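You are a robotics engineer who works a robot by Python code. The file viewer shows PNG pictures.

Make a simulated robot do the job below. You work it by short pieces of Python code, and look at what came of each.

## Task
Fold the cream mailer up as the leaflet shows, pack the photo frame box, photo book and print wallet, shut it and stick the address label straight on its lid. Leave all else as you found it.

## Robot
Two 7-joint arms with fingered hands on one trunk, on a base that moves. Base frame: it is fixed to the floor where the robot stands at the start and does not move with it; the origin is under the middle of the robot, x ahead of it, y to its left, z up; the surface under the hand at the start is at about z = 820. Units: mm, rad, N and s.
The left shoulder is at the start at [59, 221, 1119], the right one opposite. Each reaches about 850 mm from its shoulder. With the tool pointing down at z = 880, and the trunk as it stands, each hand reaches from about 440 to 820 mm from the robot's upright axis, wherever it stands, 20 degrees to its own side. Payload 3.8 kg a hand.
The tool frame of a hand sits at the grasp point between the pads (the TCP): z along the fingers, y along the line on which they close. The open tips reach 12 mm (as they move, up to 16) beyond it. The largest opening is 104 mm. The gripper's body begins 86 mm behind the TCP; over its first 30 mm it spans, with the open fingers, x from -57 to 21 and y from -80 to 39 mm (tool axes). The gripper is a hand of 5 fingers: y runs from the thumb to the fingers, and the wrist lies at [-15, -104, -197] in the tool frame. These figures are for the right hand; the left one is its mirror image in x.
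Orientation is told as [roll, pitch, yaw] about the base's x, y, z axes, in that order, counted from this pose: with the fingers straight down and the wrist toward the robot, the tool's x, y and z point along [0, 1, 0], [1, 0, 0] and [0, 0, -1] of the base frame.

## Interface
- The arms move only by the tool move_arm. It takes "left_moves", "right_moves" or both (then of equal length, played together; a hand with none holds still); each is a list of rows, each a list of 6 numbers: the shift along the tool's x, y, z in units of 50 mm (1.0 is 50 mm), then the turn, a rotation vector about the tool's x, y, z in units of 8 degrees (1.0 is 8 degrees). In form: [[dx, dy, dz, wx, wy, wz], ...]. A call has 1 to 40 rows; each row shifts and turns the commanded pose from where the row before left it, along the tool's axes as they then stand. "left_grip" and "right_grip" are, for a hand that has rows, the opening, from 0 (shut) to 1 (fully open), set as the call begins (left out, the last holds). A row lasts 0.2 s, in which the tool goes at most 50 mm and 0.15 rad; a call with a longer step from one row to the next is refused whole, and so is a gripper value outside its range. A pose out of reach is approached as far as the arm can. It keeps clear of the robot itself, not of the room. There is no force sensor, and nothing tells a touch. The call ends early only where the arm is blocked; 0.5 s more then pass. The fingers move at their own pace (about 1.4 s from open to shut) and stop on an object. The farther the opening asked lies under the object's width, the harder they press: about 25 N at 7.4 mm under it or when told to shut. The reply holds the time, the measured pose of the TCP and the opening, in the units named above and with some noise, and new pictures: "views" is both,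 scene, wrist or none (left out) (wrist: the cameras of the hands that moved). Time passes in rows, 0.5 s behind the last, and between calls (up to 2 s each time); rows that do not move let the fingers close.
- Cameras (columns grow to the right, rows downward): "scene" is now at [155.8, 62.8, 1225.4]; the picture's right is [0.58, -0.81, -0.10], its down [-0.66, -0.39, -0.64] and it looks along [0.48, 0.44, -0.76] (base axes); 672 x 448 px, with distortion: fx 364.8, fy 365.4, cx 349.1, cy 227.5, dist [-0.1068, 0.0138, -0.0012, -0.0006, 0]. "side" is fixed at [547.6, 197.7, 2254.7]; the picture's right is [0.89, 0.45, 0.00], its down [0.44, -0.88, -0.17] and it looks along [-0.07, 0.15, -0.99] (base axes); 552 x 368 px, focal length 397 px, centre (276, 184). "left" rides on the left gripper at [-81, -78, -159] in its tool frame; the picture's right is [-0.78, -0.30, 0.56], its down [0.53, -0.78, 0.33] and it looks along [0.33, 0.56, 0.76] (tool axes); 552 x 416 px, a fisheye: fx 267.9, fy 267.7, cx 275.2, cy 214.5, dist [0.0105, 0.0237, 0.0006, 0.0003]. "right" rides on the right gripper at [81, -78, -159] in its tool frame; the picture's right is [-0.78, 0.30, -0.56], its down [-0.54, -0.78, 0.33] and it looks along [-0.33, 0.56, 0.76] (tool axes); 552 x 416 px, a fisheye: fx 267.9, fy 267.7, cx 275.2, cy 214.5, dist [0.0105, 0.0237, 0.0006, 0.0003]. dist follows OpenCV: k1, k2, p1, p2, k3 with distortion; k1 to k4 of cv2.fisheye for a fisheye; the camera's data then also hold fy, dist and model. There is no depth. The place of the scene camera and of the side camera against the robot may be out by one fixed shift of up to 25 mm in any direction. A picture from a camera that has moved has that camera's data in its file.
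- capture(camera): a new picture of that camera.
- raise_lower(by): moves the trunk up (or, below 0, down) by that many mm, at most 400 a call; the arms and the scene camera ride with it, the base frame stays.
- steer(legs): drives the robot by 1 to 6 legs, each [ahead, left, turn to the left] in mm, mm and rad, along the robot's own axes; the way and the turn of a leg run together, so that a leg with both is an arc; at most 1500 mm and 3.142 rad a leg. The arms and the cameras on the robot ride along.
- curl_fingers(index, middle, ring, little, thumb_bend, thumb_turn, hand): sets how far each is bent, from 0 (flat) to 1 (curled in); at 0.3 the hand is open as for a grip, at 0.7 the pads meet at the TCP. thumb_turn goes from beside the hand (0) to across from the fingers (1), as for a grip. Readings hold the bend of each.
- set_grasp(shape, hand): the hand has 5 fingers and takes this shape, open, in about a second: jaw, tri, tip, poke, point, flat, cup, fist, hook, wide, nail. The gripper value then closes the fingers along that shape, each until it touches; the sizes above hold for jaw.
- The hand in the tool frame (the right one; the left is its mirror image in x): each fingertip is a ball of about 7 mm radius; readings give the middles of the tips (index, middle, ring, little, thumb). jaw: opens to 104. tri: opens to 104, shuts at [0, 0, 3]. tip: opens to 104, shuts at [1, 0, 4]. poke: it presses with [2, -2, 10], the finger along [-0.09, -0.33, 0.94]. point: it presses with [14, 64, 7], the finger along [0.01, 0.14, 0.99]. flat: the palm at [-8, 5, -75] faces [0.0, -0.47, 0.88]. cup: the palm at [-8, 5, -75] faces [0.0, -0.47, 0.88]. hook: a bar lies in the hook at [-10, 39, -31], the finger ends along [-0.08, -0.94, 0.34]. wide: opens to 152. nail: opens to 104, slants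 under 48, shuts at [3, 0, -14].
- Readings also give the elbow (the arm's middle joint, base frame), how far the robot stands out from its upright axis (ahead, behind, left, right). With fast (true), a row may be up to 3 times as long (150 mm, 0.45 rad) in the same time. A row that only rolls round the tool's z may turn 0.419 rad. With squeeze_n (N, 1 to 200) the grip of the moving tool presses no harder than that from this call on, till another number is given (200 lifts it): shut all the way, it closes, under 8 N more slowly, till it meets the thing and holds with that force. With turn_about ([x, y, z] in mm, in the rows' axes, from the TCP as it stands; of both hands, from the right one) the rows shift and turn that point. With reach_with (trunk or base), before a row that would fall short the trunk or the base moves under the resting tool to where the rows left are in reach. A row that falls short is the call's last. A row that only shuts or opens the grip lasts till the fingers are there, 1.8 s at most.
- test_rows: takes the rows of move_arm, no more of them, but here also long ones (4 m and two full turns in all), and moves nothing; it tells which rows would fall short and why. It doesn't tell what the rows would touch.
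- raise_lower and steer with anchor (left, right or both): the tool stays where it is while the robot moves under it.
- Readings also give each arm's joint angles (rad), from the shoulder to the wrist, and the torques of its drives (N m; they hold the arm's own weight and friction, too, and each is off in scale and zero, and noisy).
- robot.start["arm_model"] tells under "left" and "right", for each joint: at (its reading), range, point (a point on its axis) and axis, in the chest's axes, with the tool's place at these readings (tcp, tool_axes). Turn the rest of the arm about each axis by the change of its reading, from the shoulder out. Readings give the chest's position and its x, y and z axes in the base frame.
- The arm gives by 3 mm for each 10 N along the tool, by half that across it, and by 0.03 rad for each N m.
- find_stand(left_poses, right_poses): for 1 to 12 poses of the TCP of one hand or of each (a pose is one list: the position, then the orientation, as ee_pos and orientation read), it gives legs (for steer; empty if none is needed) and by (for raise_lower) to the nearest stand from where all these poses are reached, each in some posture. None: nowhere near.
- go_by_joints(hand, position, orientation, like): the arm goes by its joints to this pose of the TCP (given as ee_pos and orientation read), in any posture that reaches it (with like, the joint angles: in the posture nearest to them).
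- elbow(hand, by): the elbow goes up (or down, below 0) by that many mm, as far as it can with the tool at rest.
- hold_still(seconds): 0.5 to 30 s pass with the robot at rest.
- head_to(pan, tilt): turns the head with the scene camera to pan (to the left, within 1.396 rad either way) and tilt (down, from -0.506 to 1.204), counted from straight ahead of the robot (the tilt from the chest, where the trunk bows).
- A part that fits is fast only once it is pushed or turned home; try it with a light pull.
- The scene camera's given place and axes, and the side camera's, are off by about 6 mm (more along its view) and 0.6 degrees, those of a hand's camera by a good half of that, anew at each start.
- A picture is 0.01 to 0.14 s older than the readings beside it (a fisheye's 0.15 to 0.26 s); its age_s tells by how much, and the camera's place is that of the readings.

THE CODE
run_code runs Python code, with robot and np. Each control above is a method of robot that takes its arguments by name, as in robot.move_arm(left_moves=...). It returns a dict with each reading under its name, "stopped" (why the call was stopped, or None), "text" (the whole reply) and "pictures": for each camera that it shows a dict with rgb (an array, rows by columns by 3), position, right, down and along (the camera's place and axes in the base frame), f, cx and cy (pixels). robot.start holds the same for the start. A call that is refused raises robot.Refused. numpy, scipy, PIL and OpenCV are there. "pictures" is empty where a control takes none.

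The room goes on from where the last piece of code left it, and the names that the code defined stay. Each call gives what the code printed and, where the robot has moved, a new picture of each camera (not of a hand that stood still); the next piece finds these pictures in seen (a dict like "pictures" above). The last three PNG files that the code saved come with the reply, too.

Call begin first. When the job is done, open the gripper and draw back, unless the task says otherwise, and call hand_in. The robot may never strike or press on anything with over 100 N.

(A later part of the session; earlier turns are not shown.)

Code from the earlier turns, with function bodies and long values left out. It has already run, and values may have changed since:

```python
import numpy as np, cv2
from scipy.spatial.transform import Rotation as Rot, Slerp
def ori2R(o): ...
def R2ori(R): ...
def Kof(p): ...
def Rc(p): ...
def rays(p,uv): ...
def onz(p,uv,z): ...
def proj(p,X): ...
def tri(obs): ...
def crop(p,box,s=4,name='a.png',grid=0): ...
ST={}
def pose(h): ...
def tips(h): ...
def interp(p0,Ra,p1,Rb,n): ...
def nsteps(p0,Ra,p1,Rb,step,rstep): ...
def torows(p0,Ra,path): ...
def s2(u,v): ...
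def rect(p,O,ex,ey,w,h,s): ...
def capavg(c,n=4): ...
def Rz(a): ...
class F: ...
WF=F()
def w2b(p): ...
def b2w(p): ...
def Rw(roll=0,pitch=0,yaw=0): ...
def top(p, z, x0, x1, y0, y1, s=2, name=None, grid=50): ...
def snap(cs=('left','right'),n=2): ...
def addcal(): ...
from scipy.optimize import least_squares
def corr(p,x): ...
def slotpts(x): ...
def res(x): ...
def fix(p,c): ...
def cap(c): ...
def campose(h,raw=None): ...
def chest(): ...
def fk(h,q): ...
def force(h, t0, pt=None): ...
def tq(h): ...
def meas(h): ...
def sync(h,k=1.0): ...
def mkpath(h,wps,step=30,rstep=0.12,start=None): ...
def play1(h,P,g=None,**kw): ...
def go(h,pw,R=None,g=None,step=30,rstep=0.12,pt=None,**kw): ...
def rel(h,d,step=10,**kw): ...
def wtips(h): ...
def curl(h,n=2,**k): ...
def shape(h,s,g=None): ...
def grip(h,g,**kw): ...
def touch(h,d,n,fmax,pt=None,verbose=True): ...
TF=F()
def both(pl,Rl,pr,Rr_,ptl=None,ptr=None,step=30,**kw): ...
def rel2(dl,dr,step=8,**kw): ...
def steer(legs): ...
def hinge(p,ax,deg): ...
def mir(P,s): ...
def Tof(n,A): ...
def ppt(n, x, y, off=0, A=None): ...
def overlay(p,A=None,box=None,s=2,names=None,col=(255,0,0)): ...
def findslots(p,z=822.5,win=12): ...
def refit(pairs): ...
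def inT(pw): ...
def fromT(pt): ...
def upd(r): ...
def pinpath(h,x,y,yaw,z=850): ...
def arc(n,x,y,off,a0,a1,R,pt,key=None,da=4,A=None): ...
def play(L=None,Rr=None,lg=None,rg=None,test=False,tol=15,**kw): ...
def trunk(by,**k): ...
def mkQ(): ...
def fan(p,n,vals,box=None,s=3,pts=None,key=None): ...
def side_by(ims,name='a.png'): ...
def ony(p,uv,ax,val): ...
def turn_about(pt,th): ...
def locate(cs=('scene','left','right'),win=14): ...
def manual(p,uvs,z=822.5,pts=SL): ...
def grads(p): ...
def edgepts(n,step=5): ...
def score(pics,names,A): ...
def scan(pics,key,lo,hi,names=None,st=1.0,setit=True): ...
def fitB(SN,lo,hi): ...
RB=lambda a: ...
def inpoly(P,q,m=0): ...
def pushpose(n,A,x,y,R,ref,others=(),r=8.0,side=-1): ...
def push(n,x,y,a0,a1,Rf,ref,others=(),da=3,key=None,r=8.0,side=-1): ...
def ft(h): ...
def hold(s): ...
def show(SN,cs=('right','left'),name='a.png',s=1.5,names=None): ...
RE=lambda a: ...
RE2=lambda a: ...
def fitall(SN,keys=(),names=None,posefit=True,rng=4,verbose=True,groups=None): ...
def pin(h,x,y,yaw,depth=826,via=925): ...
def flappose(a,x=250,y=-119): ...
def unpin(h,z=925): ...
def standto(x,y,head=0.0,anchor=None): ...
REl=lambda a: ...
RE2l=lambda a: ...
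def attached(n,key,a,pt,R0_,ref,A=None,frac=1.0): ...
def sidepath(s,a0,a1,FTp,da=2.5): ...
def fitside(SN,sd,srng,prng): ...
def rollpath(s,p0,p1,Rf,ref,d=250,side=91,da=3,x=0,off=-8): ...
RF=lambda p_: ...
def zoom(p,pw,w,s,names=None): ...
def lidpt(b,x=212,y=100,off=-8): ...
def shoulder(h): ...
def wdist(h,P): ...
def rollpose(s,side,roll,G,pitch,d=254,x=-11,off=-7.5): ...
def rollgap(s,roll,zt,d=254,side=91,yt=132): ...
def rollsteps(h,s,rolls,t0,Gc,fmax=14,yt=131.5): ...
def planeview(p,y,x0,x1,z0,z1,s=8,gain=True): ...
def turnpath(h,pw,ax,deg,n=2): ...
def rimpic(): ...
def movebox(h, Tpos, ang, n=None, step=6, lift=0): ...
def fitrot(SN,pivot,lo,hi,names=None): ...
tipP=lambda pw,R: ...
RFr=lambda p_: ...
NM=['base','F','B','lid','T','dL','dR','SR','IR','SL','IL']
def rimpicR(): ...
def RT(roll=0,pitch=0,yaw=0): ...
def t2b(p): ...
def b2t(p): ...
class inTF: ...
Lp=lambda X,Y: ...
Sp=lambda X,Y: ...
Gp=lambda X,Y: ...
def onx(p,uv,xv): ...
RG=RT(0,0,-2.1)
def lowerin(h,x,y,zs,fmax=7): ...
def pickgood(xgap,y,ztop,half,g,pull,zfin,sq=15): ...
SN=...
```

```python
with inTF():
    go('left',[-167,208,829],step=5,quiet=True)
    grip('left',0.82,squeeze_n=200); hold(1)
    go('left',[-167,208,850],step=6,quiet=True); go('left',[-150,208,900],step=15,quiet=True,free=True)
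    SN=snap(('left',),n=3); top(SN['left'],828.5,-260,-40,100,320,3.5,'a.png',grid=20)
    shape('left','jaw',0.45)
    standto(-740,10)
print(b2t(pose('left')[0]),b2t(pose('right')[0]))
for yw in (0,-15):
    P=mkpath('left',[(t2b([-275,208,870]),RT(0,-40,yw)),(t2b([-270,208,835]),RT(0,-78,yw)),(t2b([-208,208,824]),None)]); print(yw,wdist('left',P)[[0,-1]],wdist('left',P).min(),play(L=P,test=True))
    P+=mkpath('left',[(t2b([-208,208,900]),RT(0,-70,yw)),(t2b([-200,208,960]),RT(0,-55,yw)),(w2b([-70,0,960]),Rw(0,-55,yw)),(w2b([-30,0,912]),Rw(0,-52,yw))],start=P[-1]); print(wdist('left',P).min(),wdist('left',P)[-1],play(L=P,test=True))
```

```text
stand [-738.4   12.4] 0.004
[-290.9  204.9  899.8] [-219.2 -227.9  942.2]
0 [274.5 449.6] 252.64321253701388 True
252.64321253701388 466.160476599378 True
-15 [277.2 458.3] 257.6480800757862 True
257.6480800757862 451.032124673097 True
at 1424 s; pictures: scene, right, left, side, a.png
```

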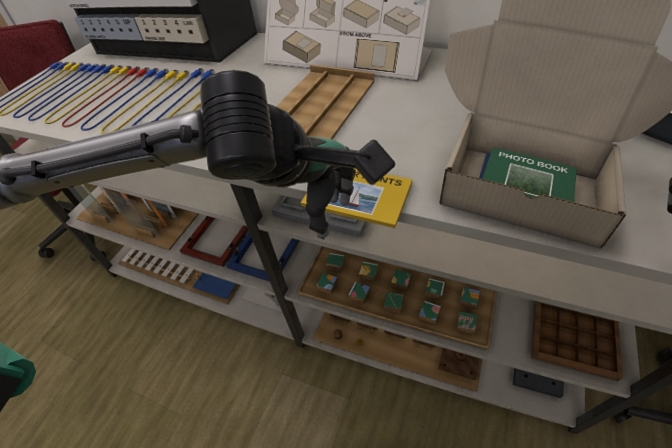

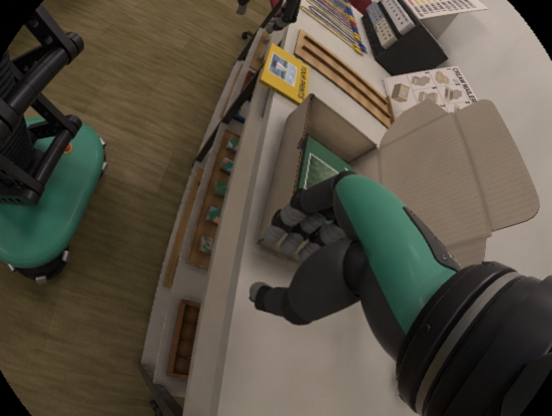

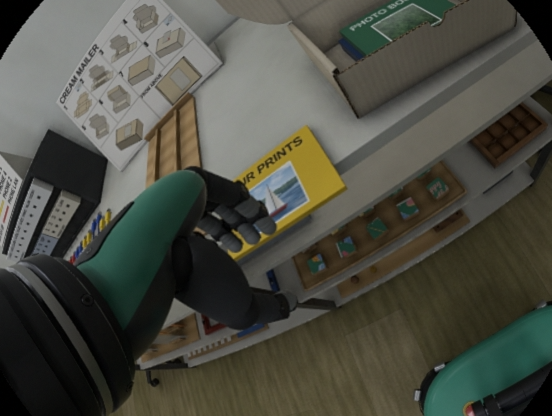

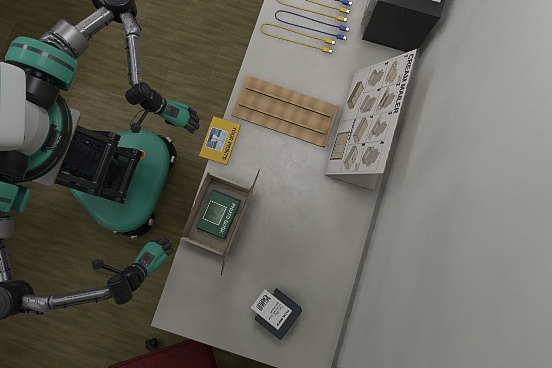

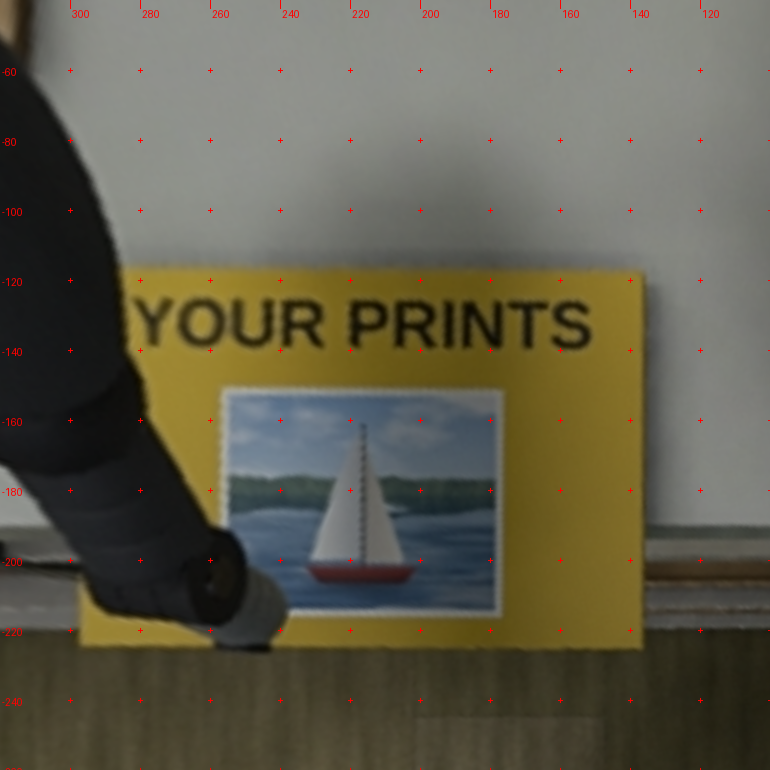

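```python
shape('left','tri',0.38); hold(2); print(ft('left'),ST['left_width'])
play(L=mkpath('left',[(t2b([-278,216,870]),RT(0,-40,0)),(t2b([-268,216,828]),RT(0,-80,0))]),free=True)
with inTF():
    go('left',[-232,216,824.5],step=12,free=True); print(wtips('left'))
    SN=snap(('left','right'),n=3)
    side_by([zoom(SN['left'],[-215,216,824],110,3.5),zoom(SN['right'],[-215,216,824],55,7)],'a.png')
```

```text
[[ -7.4  26.2   3.9]
 [  8.4  27.5   2.6]
 [ 25.   -7.4 -54.3]
 [ 36.2  -9.7 -62. ]
 [  0.3 -27.6   3.6]] 40.0
left hand would fall short: row 4 (row 4: joint 4 at its end (1 is at the shoulder); short by 5.0 mm and 0.105 rad; another posture of the arm reaches the last pose; with reach_with the robot looks for a place from which the rows are in reach)
left fingertips at the last pose, as now bent (base frame): [[93.0, 439.0, 852.0], [91.0, 456.0, 853.0], [25.0, 461.0, 830.0], [16.0, 471.0, 830.0], [81.0, 445.0, 799.0]]
Traceback (most recent call last):
  File "code151", line 2, in <module>
    play(L=mkpath('left',[(t2b([-278,216,870]),RT(0,-40,0)),(t2b([-268,216,828]),RT(0,-80,0))]),free=True)
    ~~~~^^^^^^^^^^^^^^^^^^^^^^^^^^^^^^^^^^^^^^^^^^^^^^^^^^^^^^^^^^^^^^^^^^^^^^^^^^^^^^^^^^^^^^^^^^^^^^^^^^
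RuntimeError: not in reach; nothing moved
at 1429 s; pictures: scene, left, side
```

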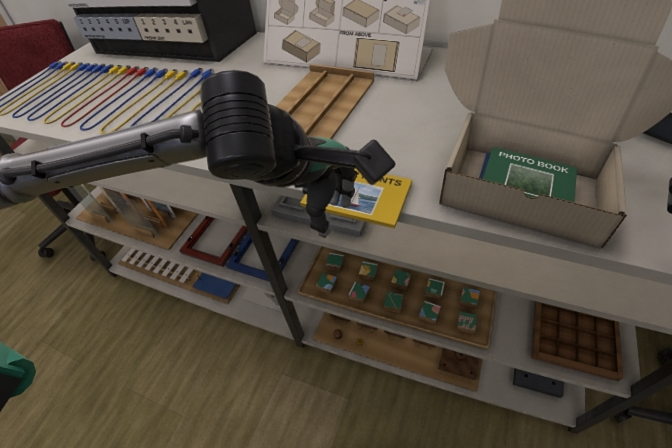

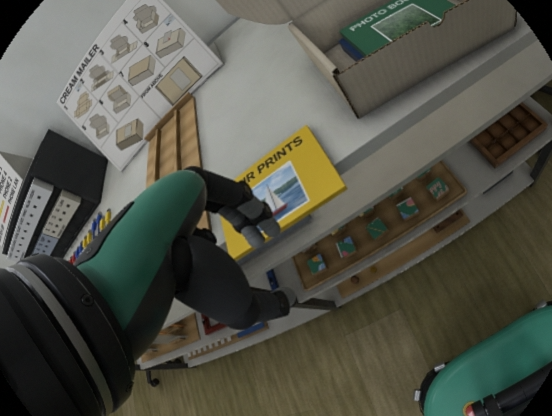

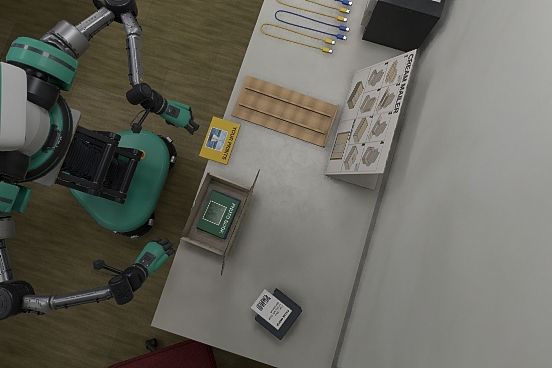

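```python
play(L=mkpath('left',[(t2b([-272,216,850]),RT(0,-12,0)),(t2b([-266,216,830]),RT(0,-45,0)),(t2b([-262,216,828]),RT(0,-80,0))]),free=True)
with inTF():
    go('left',[-232,216,824.5],step=12,free=True); print(wtips('left'))
    SN=snap(('left','right'),n=3)
    side_by([zoom(SN['left'],[-215,216,824],110,3.5),zoom(SN['right'],[-215,216,824],55,7)],'a.png')
```

```text
left [-191.7  252.8  826.4] err [ 1.9  0.5 -1.6] rot 0.002 w 40.1 t 1431.9
left [-231.9  215.3  825.7] err [ 0.1 -0.7  1.2] rot 0.002 w 40.1 t 1432.9
[[-223.4  207.9  850.8]
 [-224.5  223.7  852.3]
 [-286.7  240.2  828. ]
 [-294.7  251.4  827.1]
 [-233.1  215.7  797.9]]
at 1433 s; pictures: scene, left, side, a.png
```

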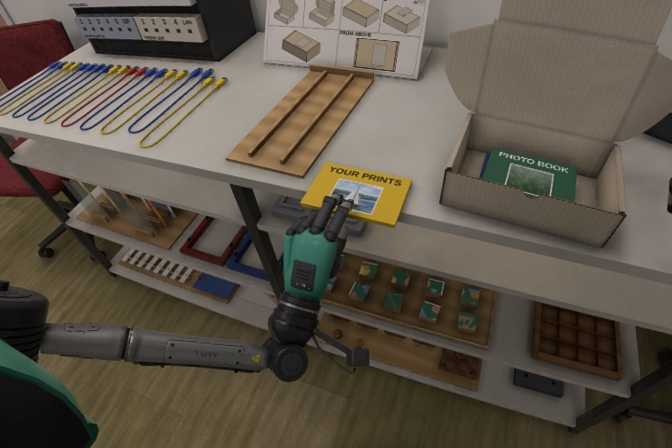

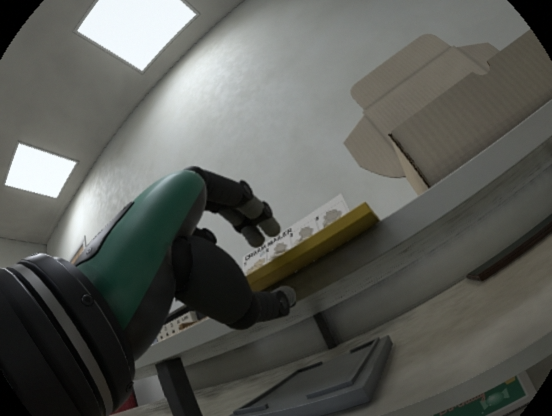

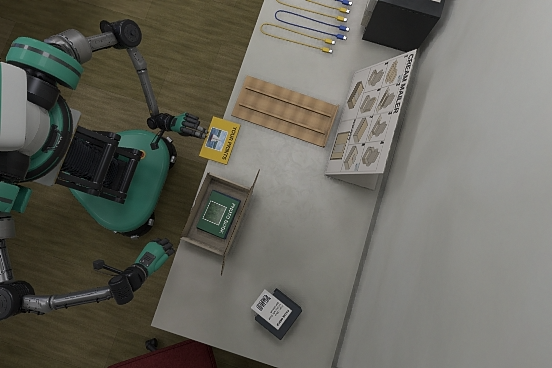

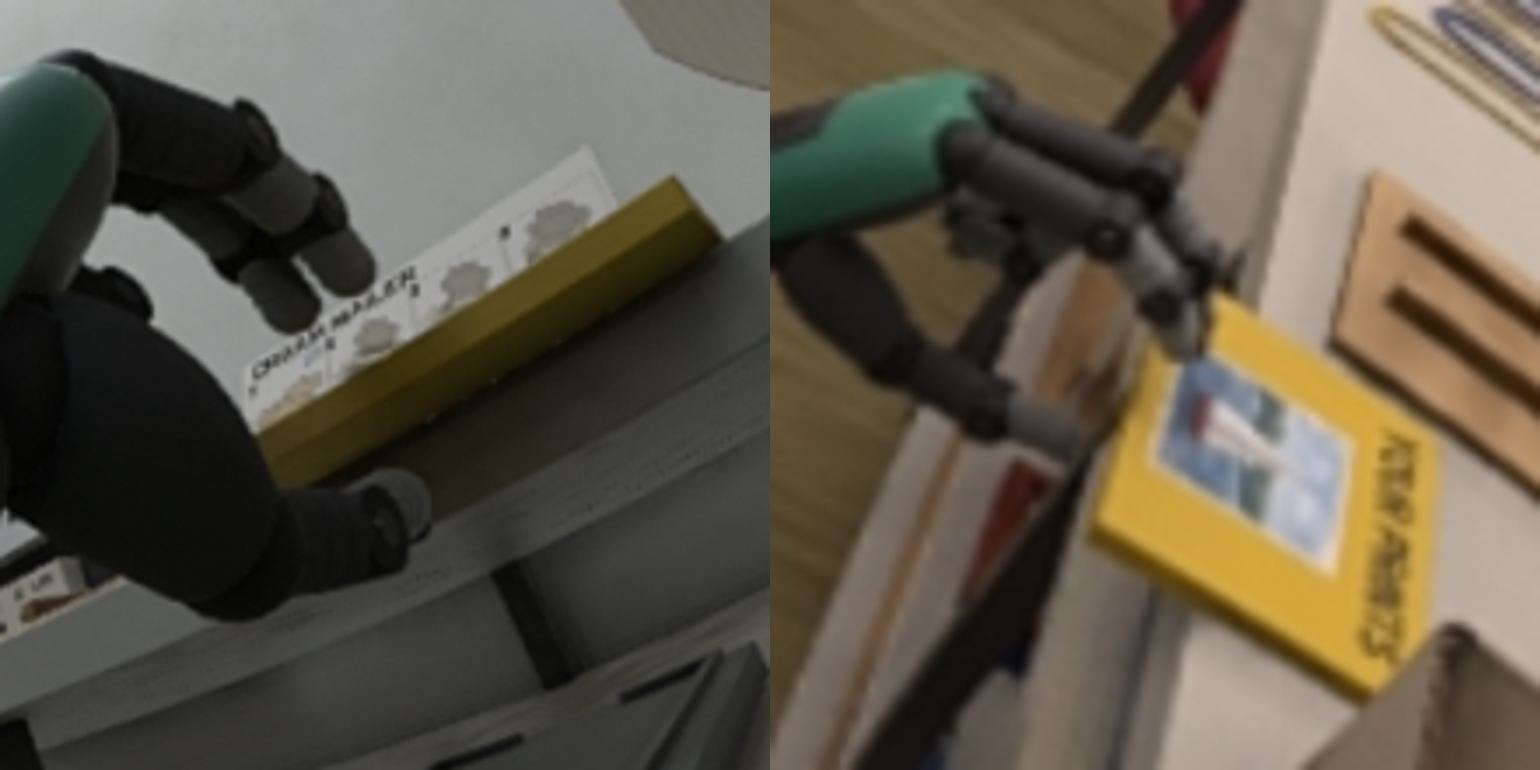

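```python
with inTF():
    go('left',[-205,216,824.8],step=7,quiet=True); t2=tq('left')
    grip('left',0.0,squeeze_n=22); hold(1); print(ST['left_width'],force('left',t2),wtips('left')[[0,1,4]].ravel())
    go('left',[-205,216,865],step=5,quiet=True); hold(3); print(ST['left_width'],force('left',t2),wtips('left')[[0,1,4]].ravel())
    SN=snap(('left','right','scene'),n=3)
    side_by([zoom(SN['left'],[-175,216,855],130,3),zoom(SN['right'],[-175,216,855],55,7)],'a.png')
    crop(SN['scene'],(270,110,450,270),5,'b.png',grid=10)
```

```text
4.7 [ 1.5 -0.5 -2.8] [-199.9  206.6  833.9 -201.1  224.4  834.  -205.7  215.6  816.8]
4.3 [ 1.9 -0.5  1.1] [-199.8  207.7  870.6 -200.9  223.9  874.  -204.9  216.6  855. ]
at 1444 s; pictures: scene, left, side, a.png, b.png
```

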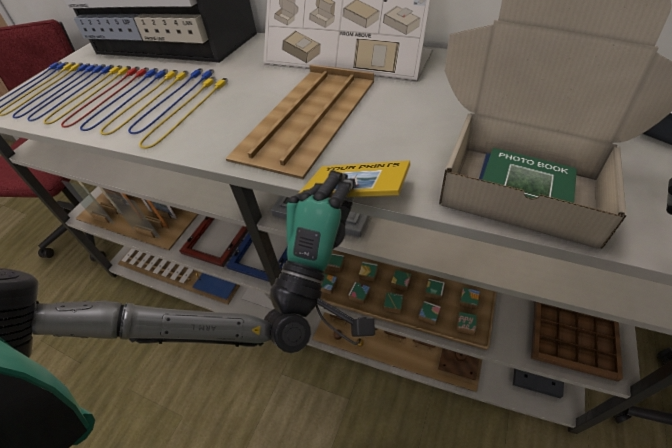

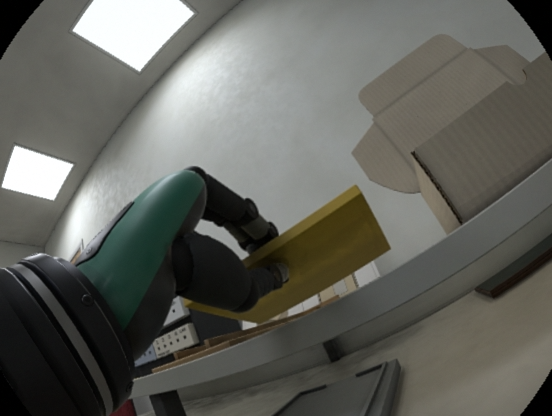

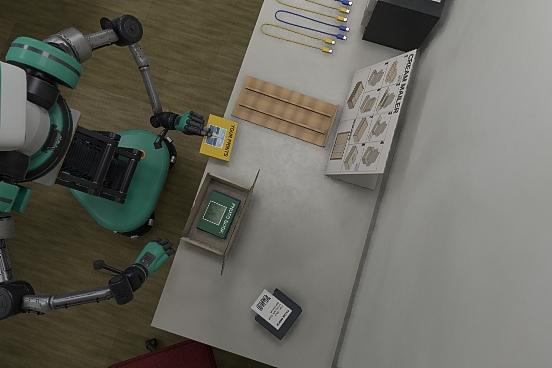

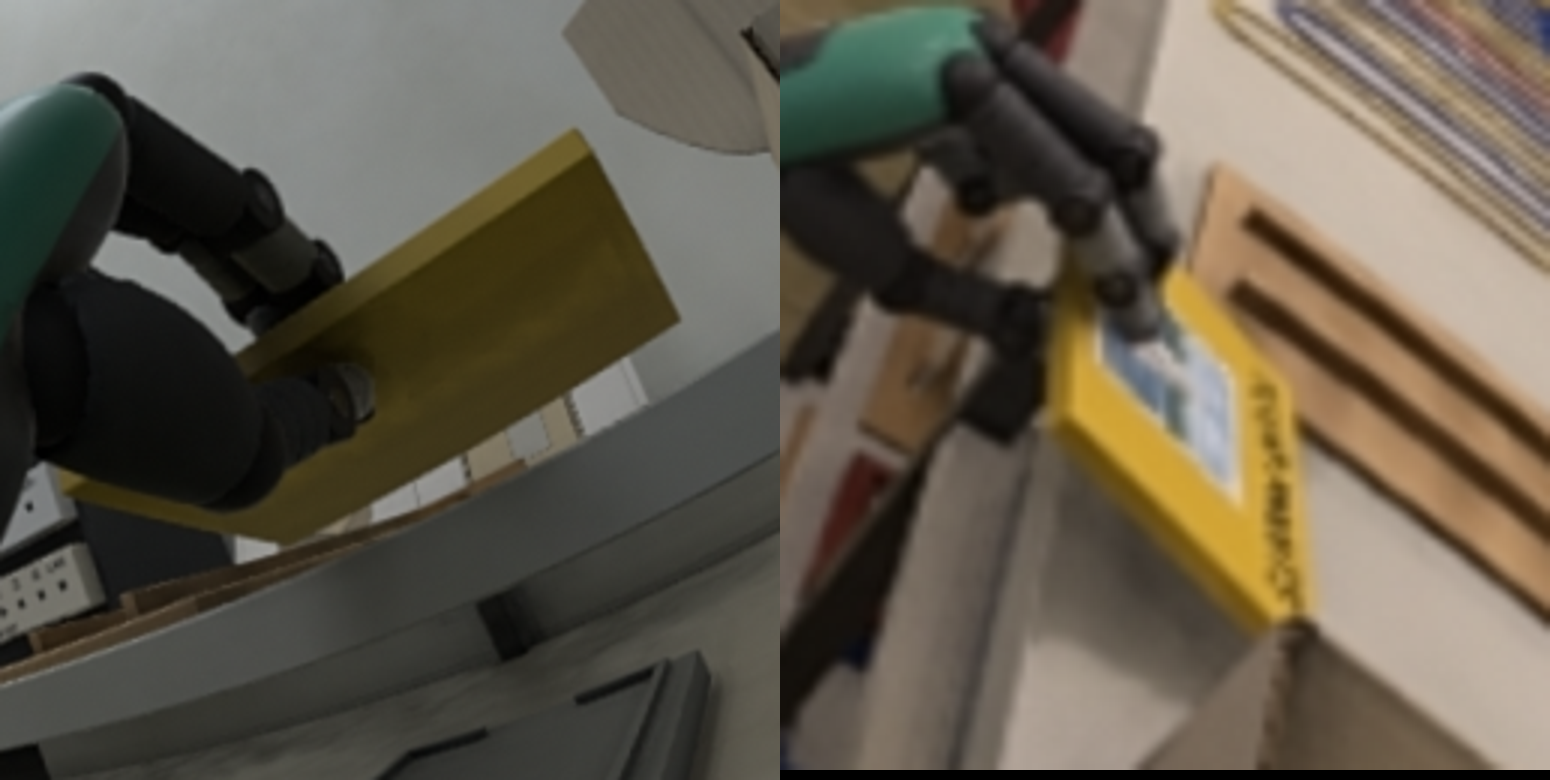

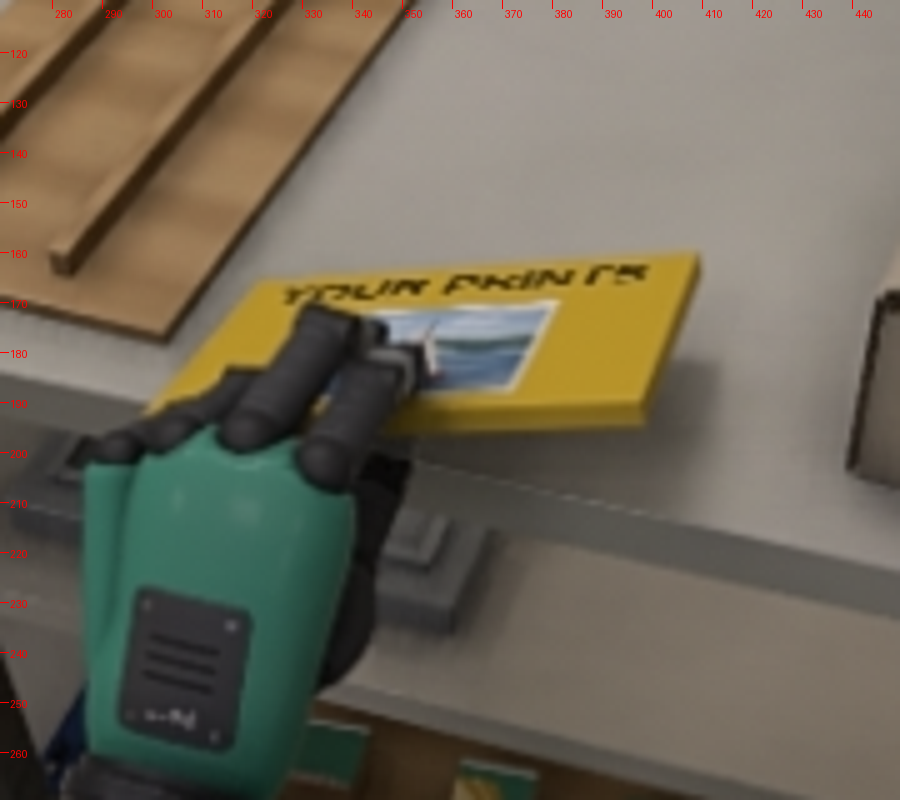

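```python
play(L=mkpath('left',[(t2b([-200,216,900]),RT(0,-76,0),10),(t2b([-160,216,945]),RT(0,-68,0),12)]),free=True); hold(1)
SN=snap(('left','scene'),n=3); print(ST['left_width'])
crop(SN['left'],(160,160,420,350),4.5,'a.png',grid=10)
```

```text
left [-91.2 259.4 945.3] err [0.6 0.6 0.3] rot 0.006 w 5.2 t 1446.4
3.8
at 1448 s; pictures: scene, left, side, a.png
```

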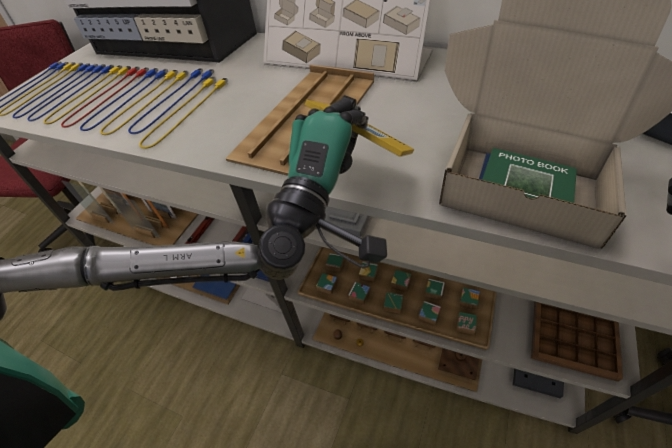

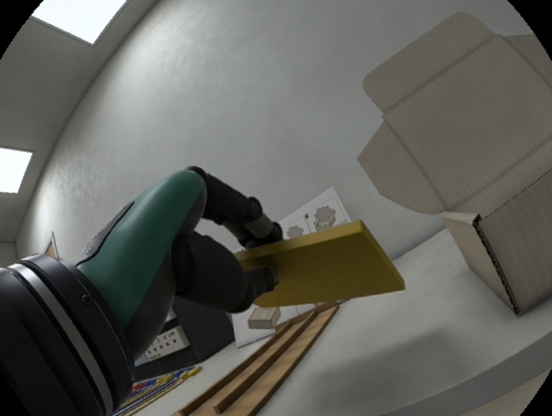

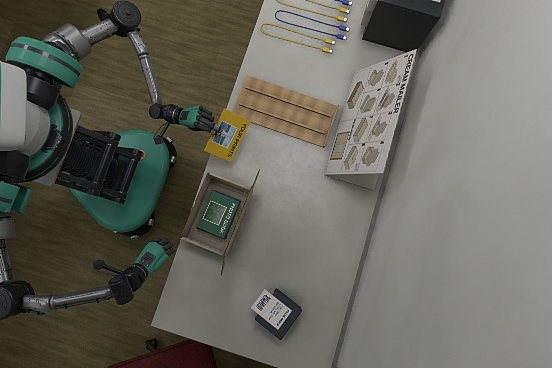

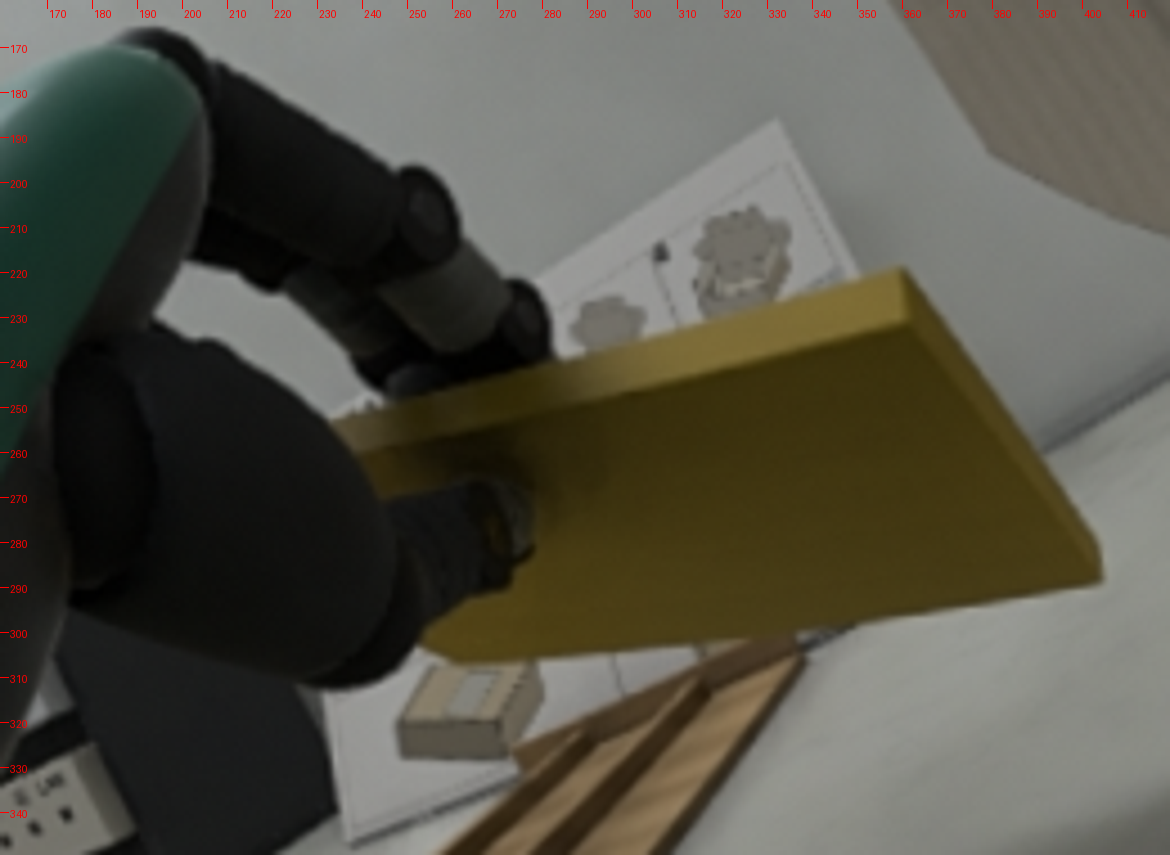

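```python
Wp=lambda X,Y:(X/4.5-.5+160,Y/4.5-.5+160)
# wallet axes: x depth (far +), y left, z up; origin at centre
WC=lambda sx,sy,sz:np.array([53.5*sx,79.75*sy,4.25*sz])
def fitwallet(p,obs,x0):
    def f(x):
        R=Rot.from_rotvec(x[3:]).as_matrix(); X=np.array([x[:3]+R@c for c,_ in obs])
        e=(proj(p,X)-np.array([u for _,u in obs])).ravel()
        return np.r_[e,0.5*((R.T@(pose('left')[0]-x[:3]))[2])]
    r_=least_squares(f,x0); R=Rot.from_rotvec(r_.x[3:]).as_matrix(); print('res',np.abs(r_.fun).max().round(2)); return r_.x[:3],R
p_,R_=pose('left')
cw,Rwl=fitwallet(SN['left'],[(WC(-1,-1,-1),Wp(910,321)),(WC(-1,-1,1),Wp(901,267)),(WC(1,-1,-1),Wp(1103,581)),(WC(1,-1,1),Wp(1098,542)),(WC(1,1,-1),Wp(452,662))],np.r_[p_+[30,0,-15],0,0.4,0.16])
print(b2t(cw),Rot.from_matrix(Rz(TF.a).T@Rwl).as_euler('xyz',degrees=True),'tcp in wallet',Rwl.T@(p_-cw))
cin,Rin=R_.T@(cw-p_),R_.T@Rwl
```

```text
res 0.65
[-131.4  219.1  925. ] [20.2 35.1  1. ] tcp in wallet [-34.6  -2.    0.9]
at 1448 s; pictures: none, as the robot has not moved
```

```python
def Rwal(pitch,roll=0): return Rz(WF.a)@Rot.from_euler('xyz',[roll,pitch,0],degrees=True).as_matrix()
Rh=Rwal(46)@Rin.T; print(np.degrees(R2ori(Rz(WF.a).T@Rh)))
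P=mkpath('left',[(w2b([-60,250,985]),Rh,15),(w2b([-40,-2,988]),Rh,25),(w2b([-28,-2,958]),Rh,12)])
print(wdist('left',P).min(),wdist('left',P).max()); play(L=P,free=True)
SN=snap(('left','right','scene'),n=3); print(ST['left_width'])
crop(SN['left'],(160,160,420,350),4.5,'a.png',grid=10); side_by([overlay(SN[c],s=1.5,names=NM) for c in ('left','right')],'b.png')
```

```text
[-23.8 -53.3  33.5]
355.52944198838685 482.62023572629096
left [-27.5  -3.2 956.7] err [ 0.5 -1.2 -1.3] rot 0.003 w 3.1 t 1452.0
3.7
at 1453 s; pictures: scene, left, side, a.png, b.png
```

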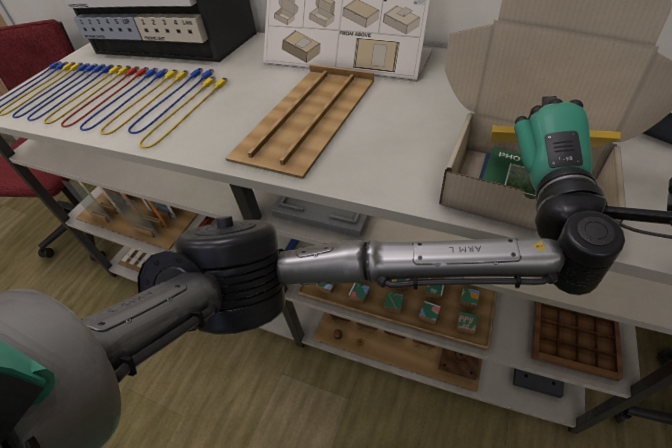

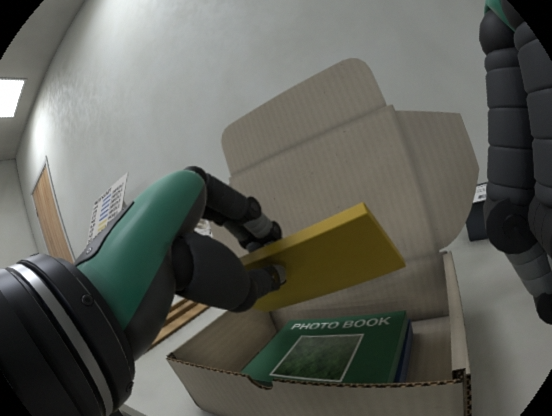

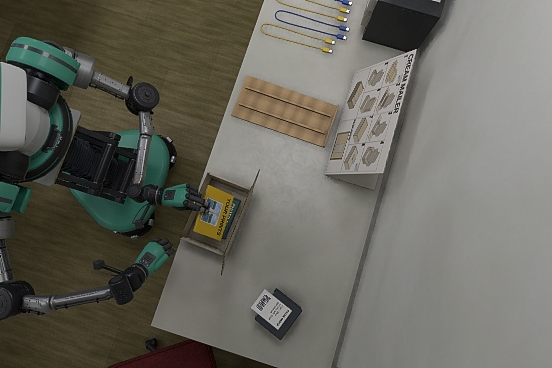

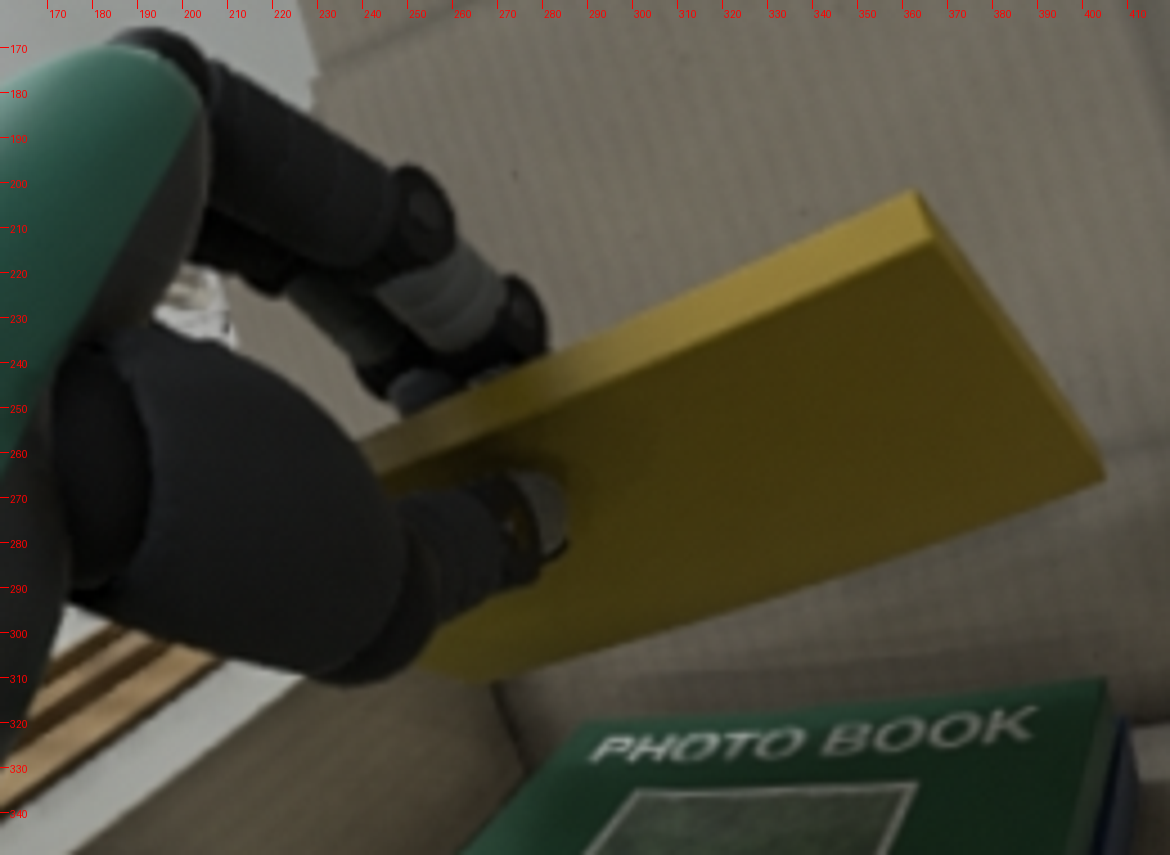

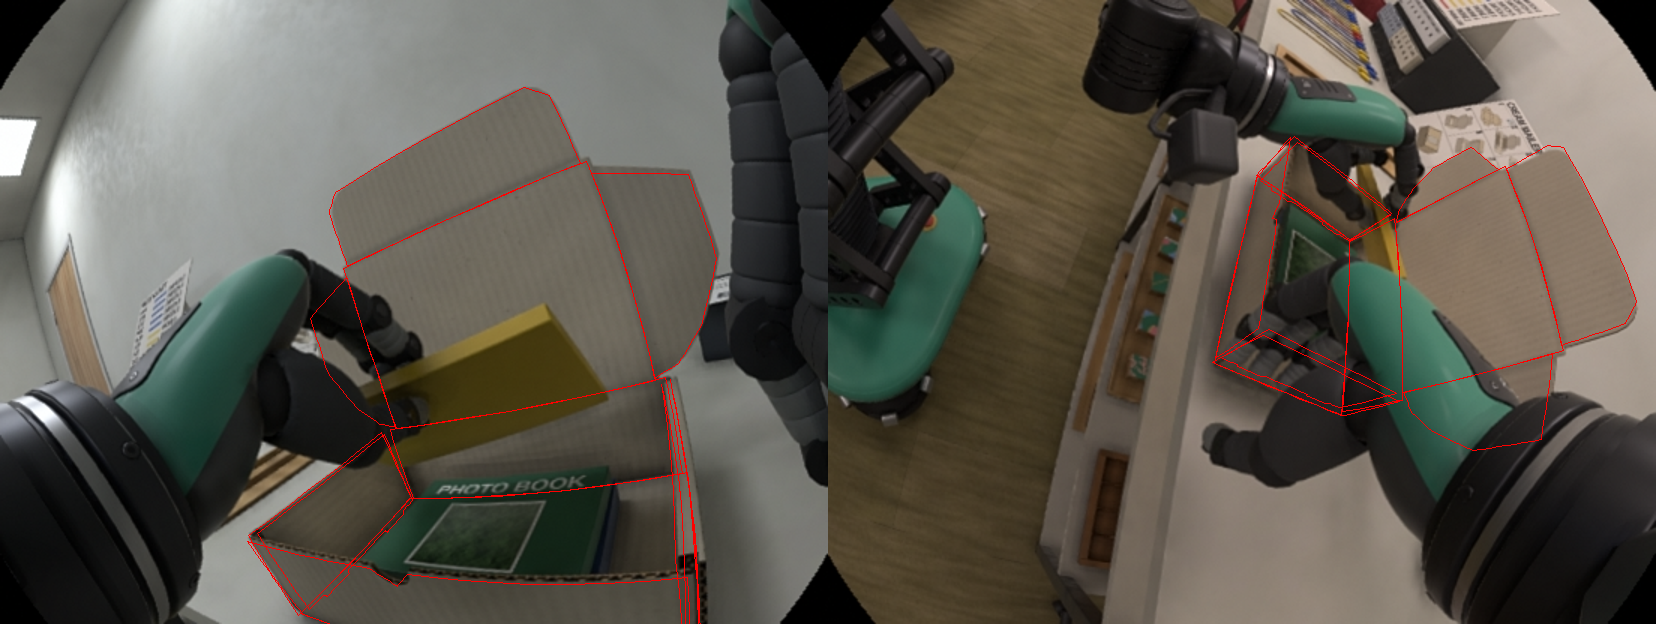

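```python
p_,R_=pose('left'); x0=np.r_[p_+R_@cin,Rot.from_matrix(R_@Rin).as_rotvec()]
cw,Rwl=fitwallet(SN['left'],[(WC(-1,-1,-1),Wp(933,240)),(WC(-1,-1,1),Wp(916,189)),(WC(1,-1,-1),Wp(1106,479)),(WC(1,1,-1),Wp(468,686))],x0)
print(b2w(cw),Rot.from_matrix(Rz(WF.a).T@Rwl).as_euler('xyz',degrees=True),'tcp in wallet',Rwl.T@(p_-cw))
cin,Rin=R_.T@(cw-p_),R_.T@Rwl
rel('right',[30,-90,0],step=25,free=True,quiet=True)
def walpose(pitch,edge,extra=0):
    Rl=Rwal(pitch); c=w2b(edge)-Rl@WC(1,0,-1); Rh=Rl@Rin.T; p=c-Rh@cin
    return p,Rot.from_rotvec(Rz(WF.a)@[0,np.radians(extra),0]).as_matrix()@Rh
pa=walpose(48,[44,0,872]); print(b2w(pa[0]),np.degrees(R2ori(Rz(WF.a).T@pa[1])))
play(L=mkpath('left',[pa],step=8),free=True); t2=tq('left')
play(L=mkpath('left',[walpose(48,[44,0,855])],step=4)); print(force('left',t2))
SN=snap(('left','right','scene'),n=3); print(ST['left_width'])
side_by([crop(SN['left'],(140,150,500,416),2.6,None),zoom(SN['right'],[0,0,890],90,3.8)],'a.png')
```

```text
res 0.52
[ -2.2  -3.9 933.5] [-9.3 41.1  0.6] tcp in wallet [-34.4   1.    1. ]
[-10.9   1.  940.9] [ -9.5 -49.6  15.1]
left [ -9.9   1.1 941.1] err [1.  0.1 0.2] rot 0.003 w 3.7 t 1455.5
left [-10.8   1.1 923.7] err [ 0.1  0.1 -0.2] rot 0.004 w 5.6 t 1456.9
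[ 1.   0.4 -1.6]
4.5
at 1457 s; pictures: scene, right, left, side, a.png
```

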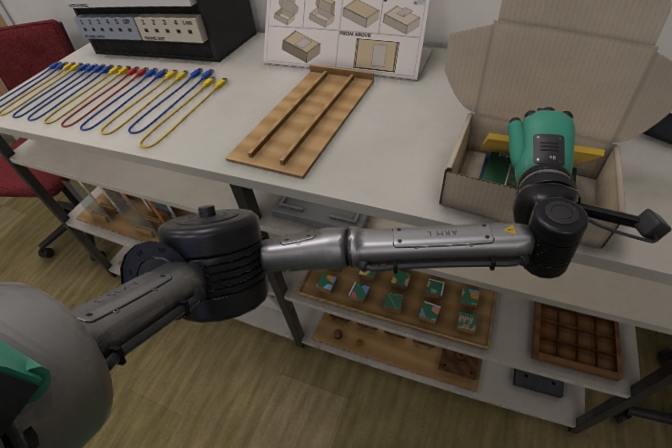

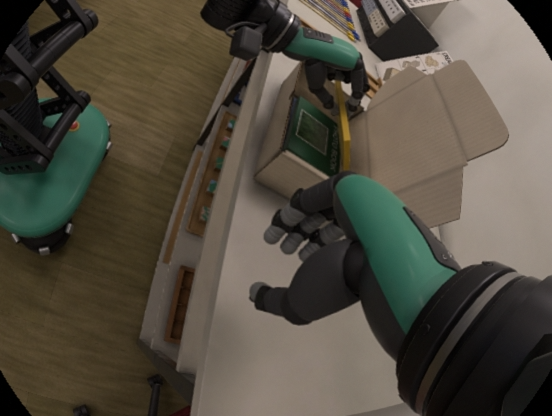

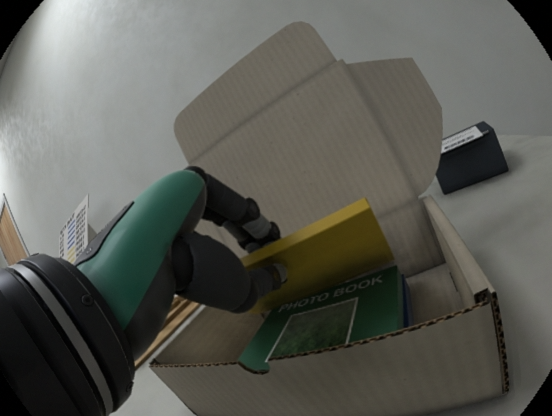

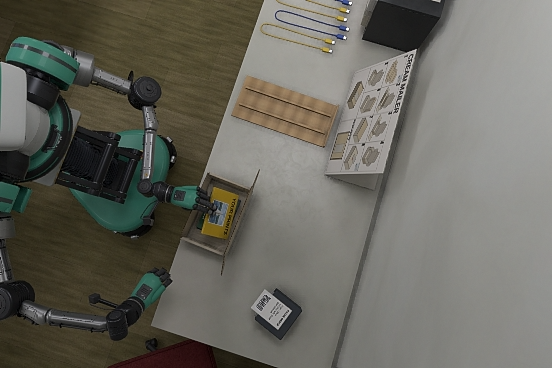

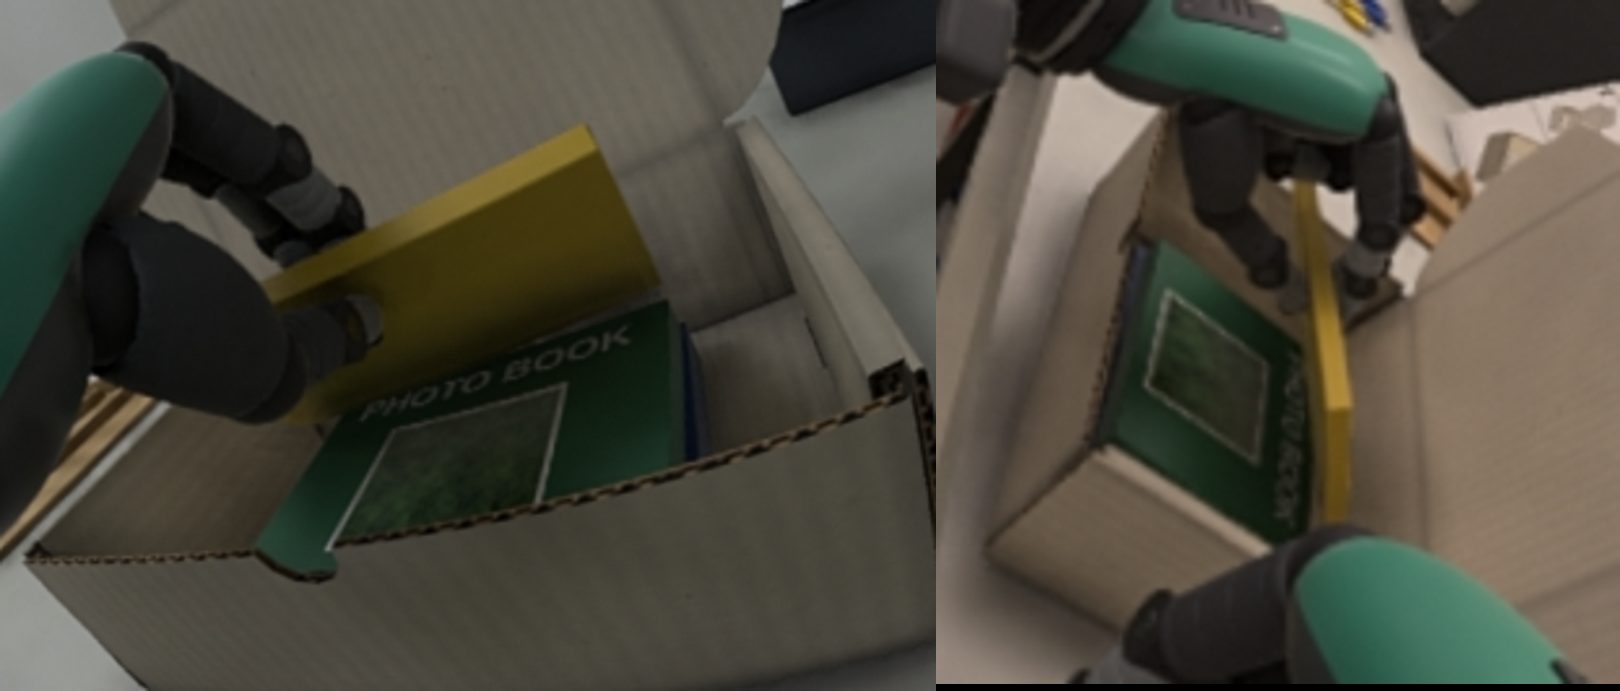

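```python
grip('left',0.0,squeeze_n=8)
for a,pt_,yw,rl in((42,-47,10,-6),(36,-44,6,-4),(31,-41,4,-2),(27,-38,3,-2)):
    pw=[44-88*np.cos(np.radians(a))+4*np.sin(np.radians(a)),-1.5,855+88*np.sin(np.radians(a))+4*np.cos(np.radians(a))]
    go('left',pw,Rw(rl,pt_,yw),step=5,quiet=True); f_=force('left',t2); print(a,f_,ST['left_width'],b2w(pose('left')[0]))
    if f_[2]<-4: break
SN=snap(('left','right','scene'),n=3); print(ST['left_width'],ST['left_bend'])
side_by([crop(SN['left'],(140,150,500,416),2.6,None),zoom(SN['right'],[0,0,890],90,3.8)],'a.png')
```

```text
42 [ 1.3  0.1 -1.2] 4.9 [-18.2  -0.3 918. ]
36 [ 0.6  0.  -1.3] 6.5 [-25.1  -0.  909.9]
31 [ 2.  -0.5 -1.8] 6.5 [-30.7  -0.1 903.1]
27 [ 1.6 -0.5 -2.9] 4.5 [-33.4  -1.5 898.1]
5.8 [0.67, 0.67, 1.0, 1.0, 0.68, 1.0]
at 1462 s; pictures: scene, left, side, a.png
```

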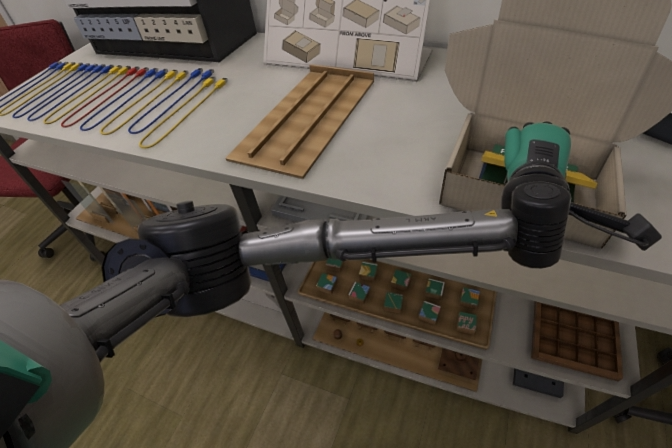

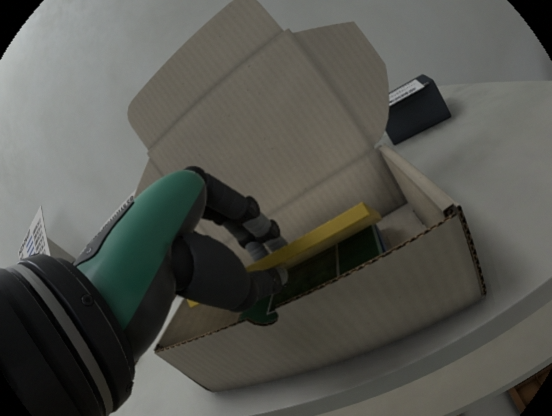

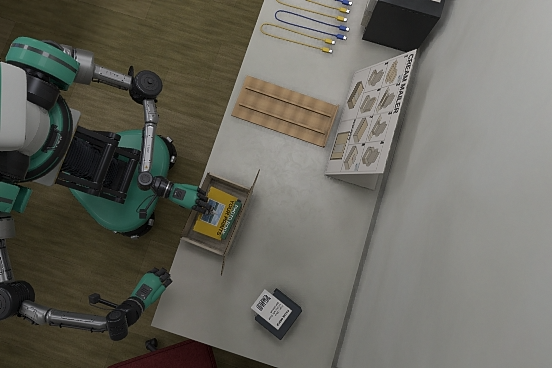

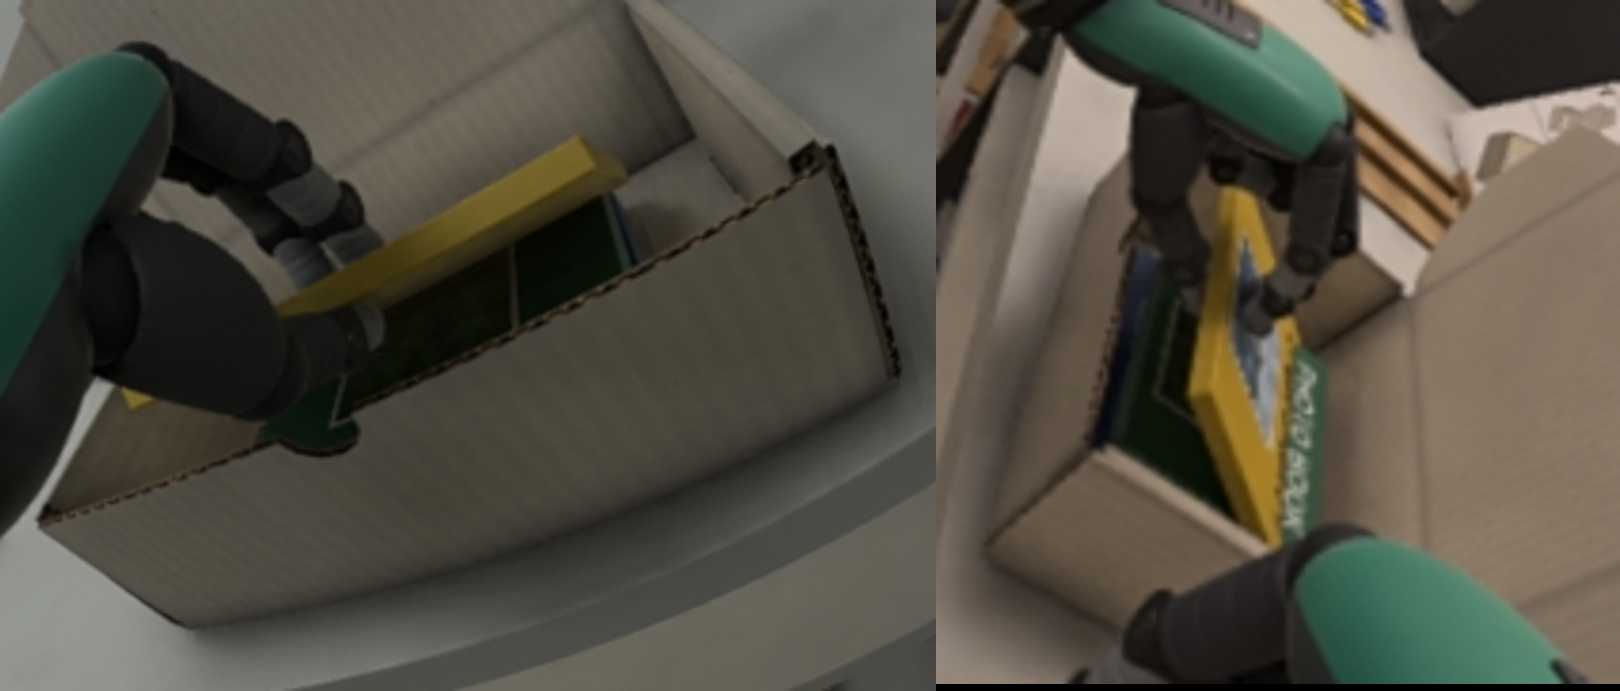

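```python
side_by([top(SN['right'],856,-100,100,-120,120,3.3,None,grid=20),top(cap('side'),856,-100,100,-120,120,3.3,None,grid=20)],'a.png')
p_,R_=pose('left')
Wq=lambda X,Y:(X/2.6-.5+140,Y/2.6-.5+150)
cw,Rwl=fitwallet(SN['left'],[(WC(-1,-1,-1),Wq(592,170)),(WC(-1,-1,1),Wq(577,137)),(WC(1,-1,-1),Wq(627,178)),(WC(-1,1,-1),Wq(131,409))],np.r_[w2b([0,0,885]),Rot.from_matrix(Rwal(27)).as_rotvec()])
print(b2w(cw),Rot.from_matrix(Rz(WF.a).T@Rwl).as_euler('xyz',degrees=True),'tcp in wallet',Rwl.T@(p_-cw),b2w(cw+Rwl@WC(1,0,-1)))
```

```text
res 0.59
[ -2.8  -0.5 878. ] [-0.  32.3 -1.4] tcp in wallet [-36.5  -1.7   0.5] [ 40.1  -1.6 845.8]
at 1462 s; pictures: a.png
```

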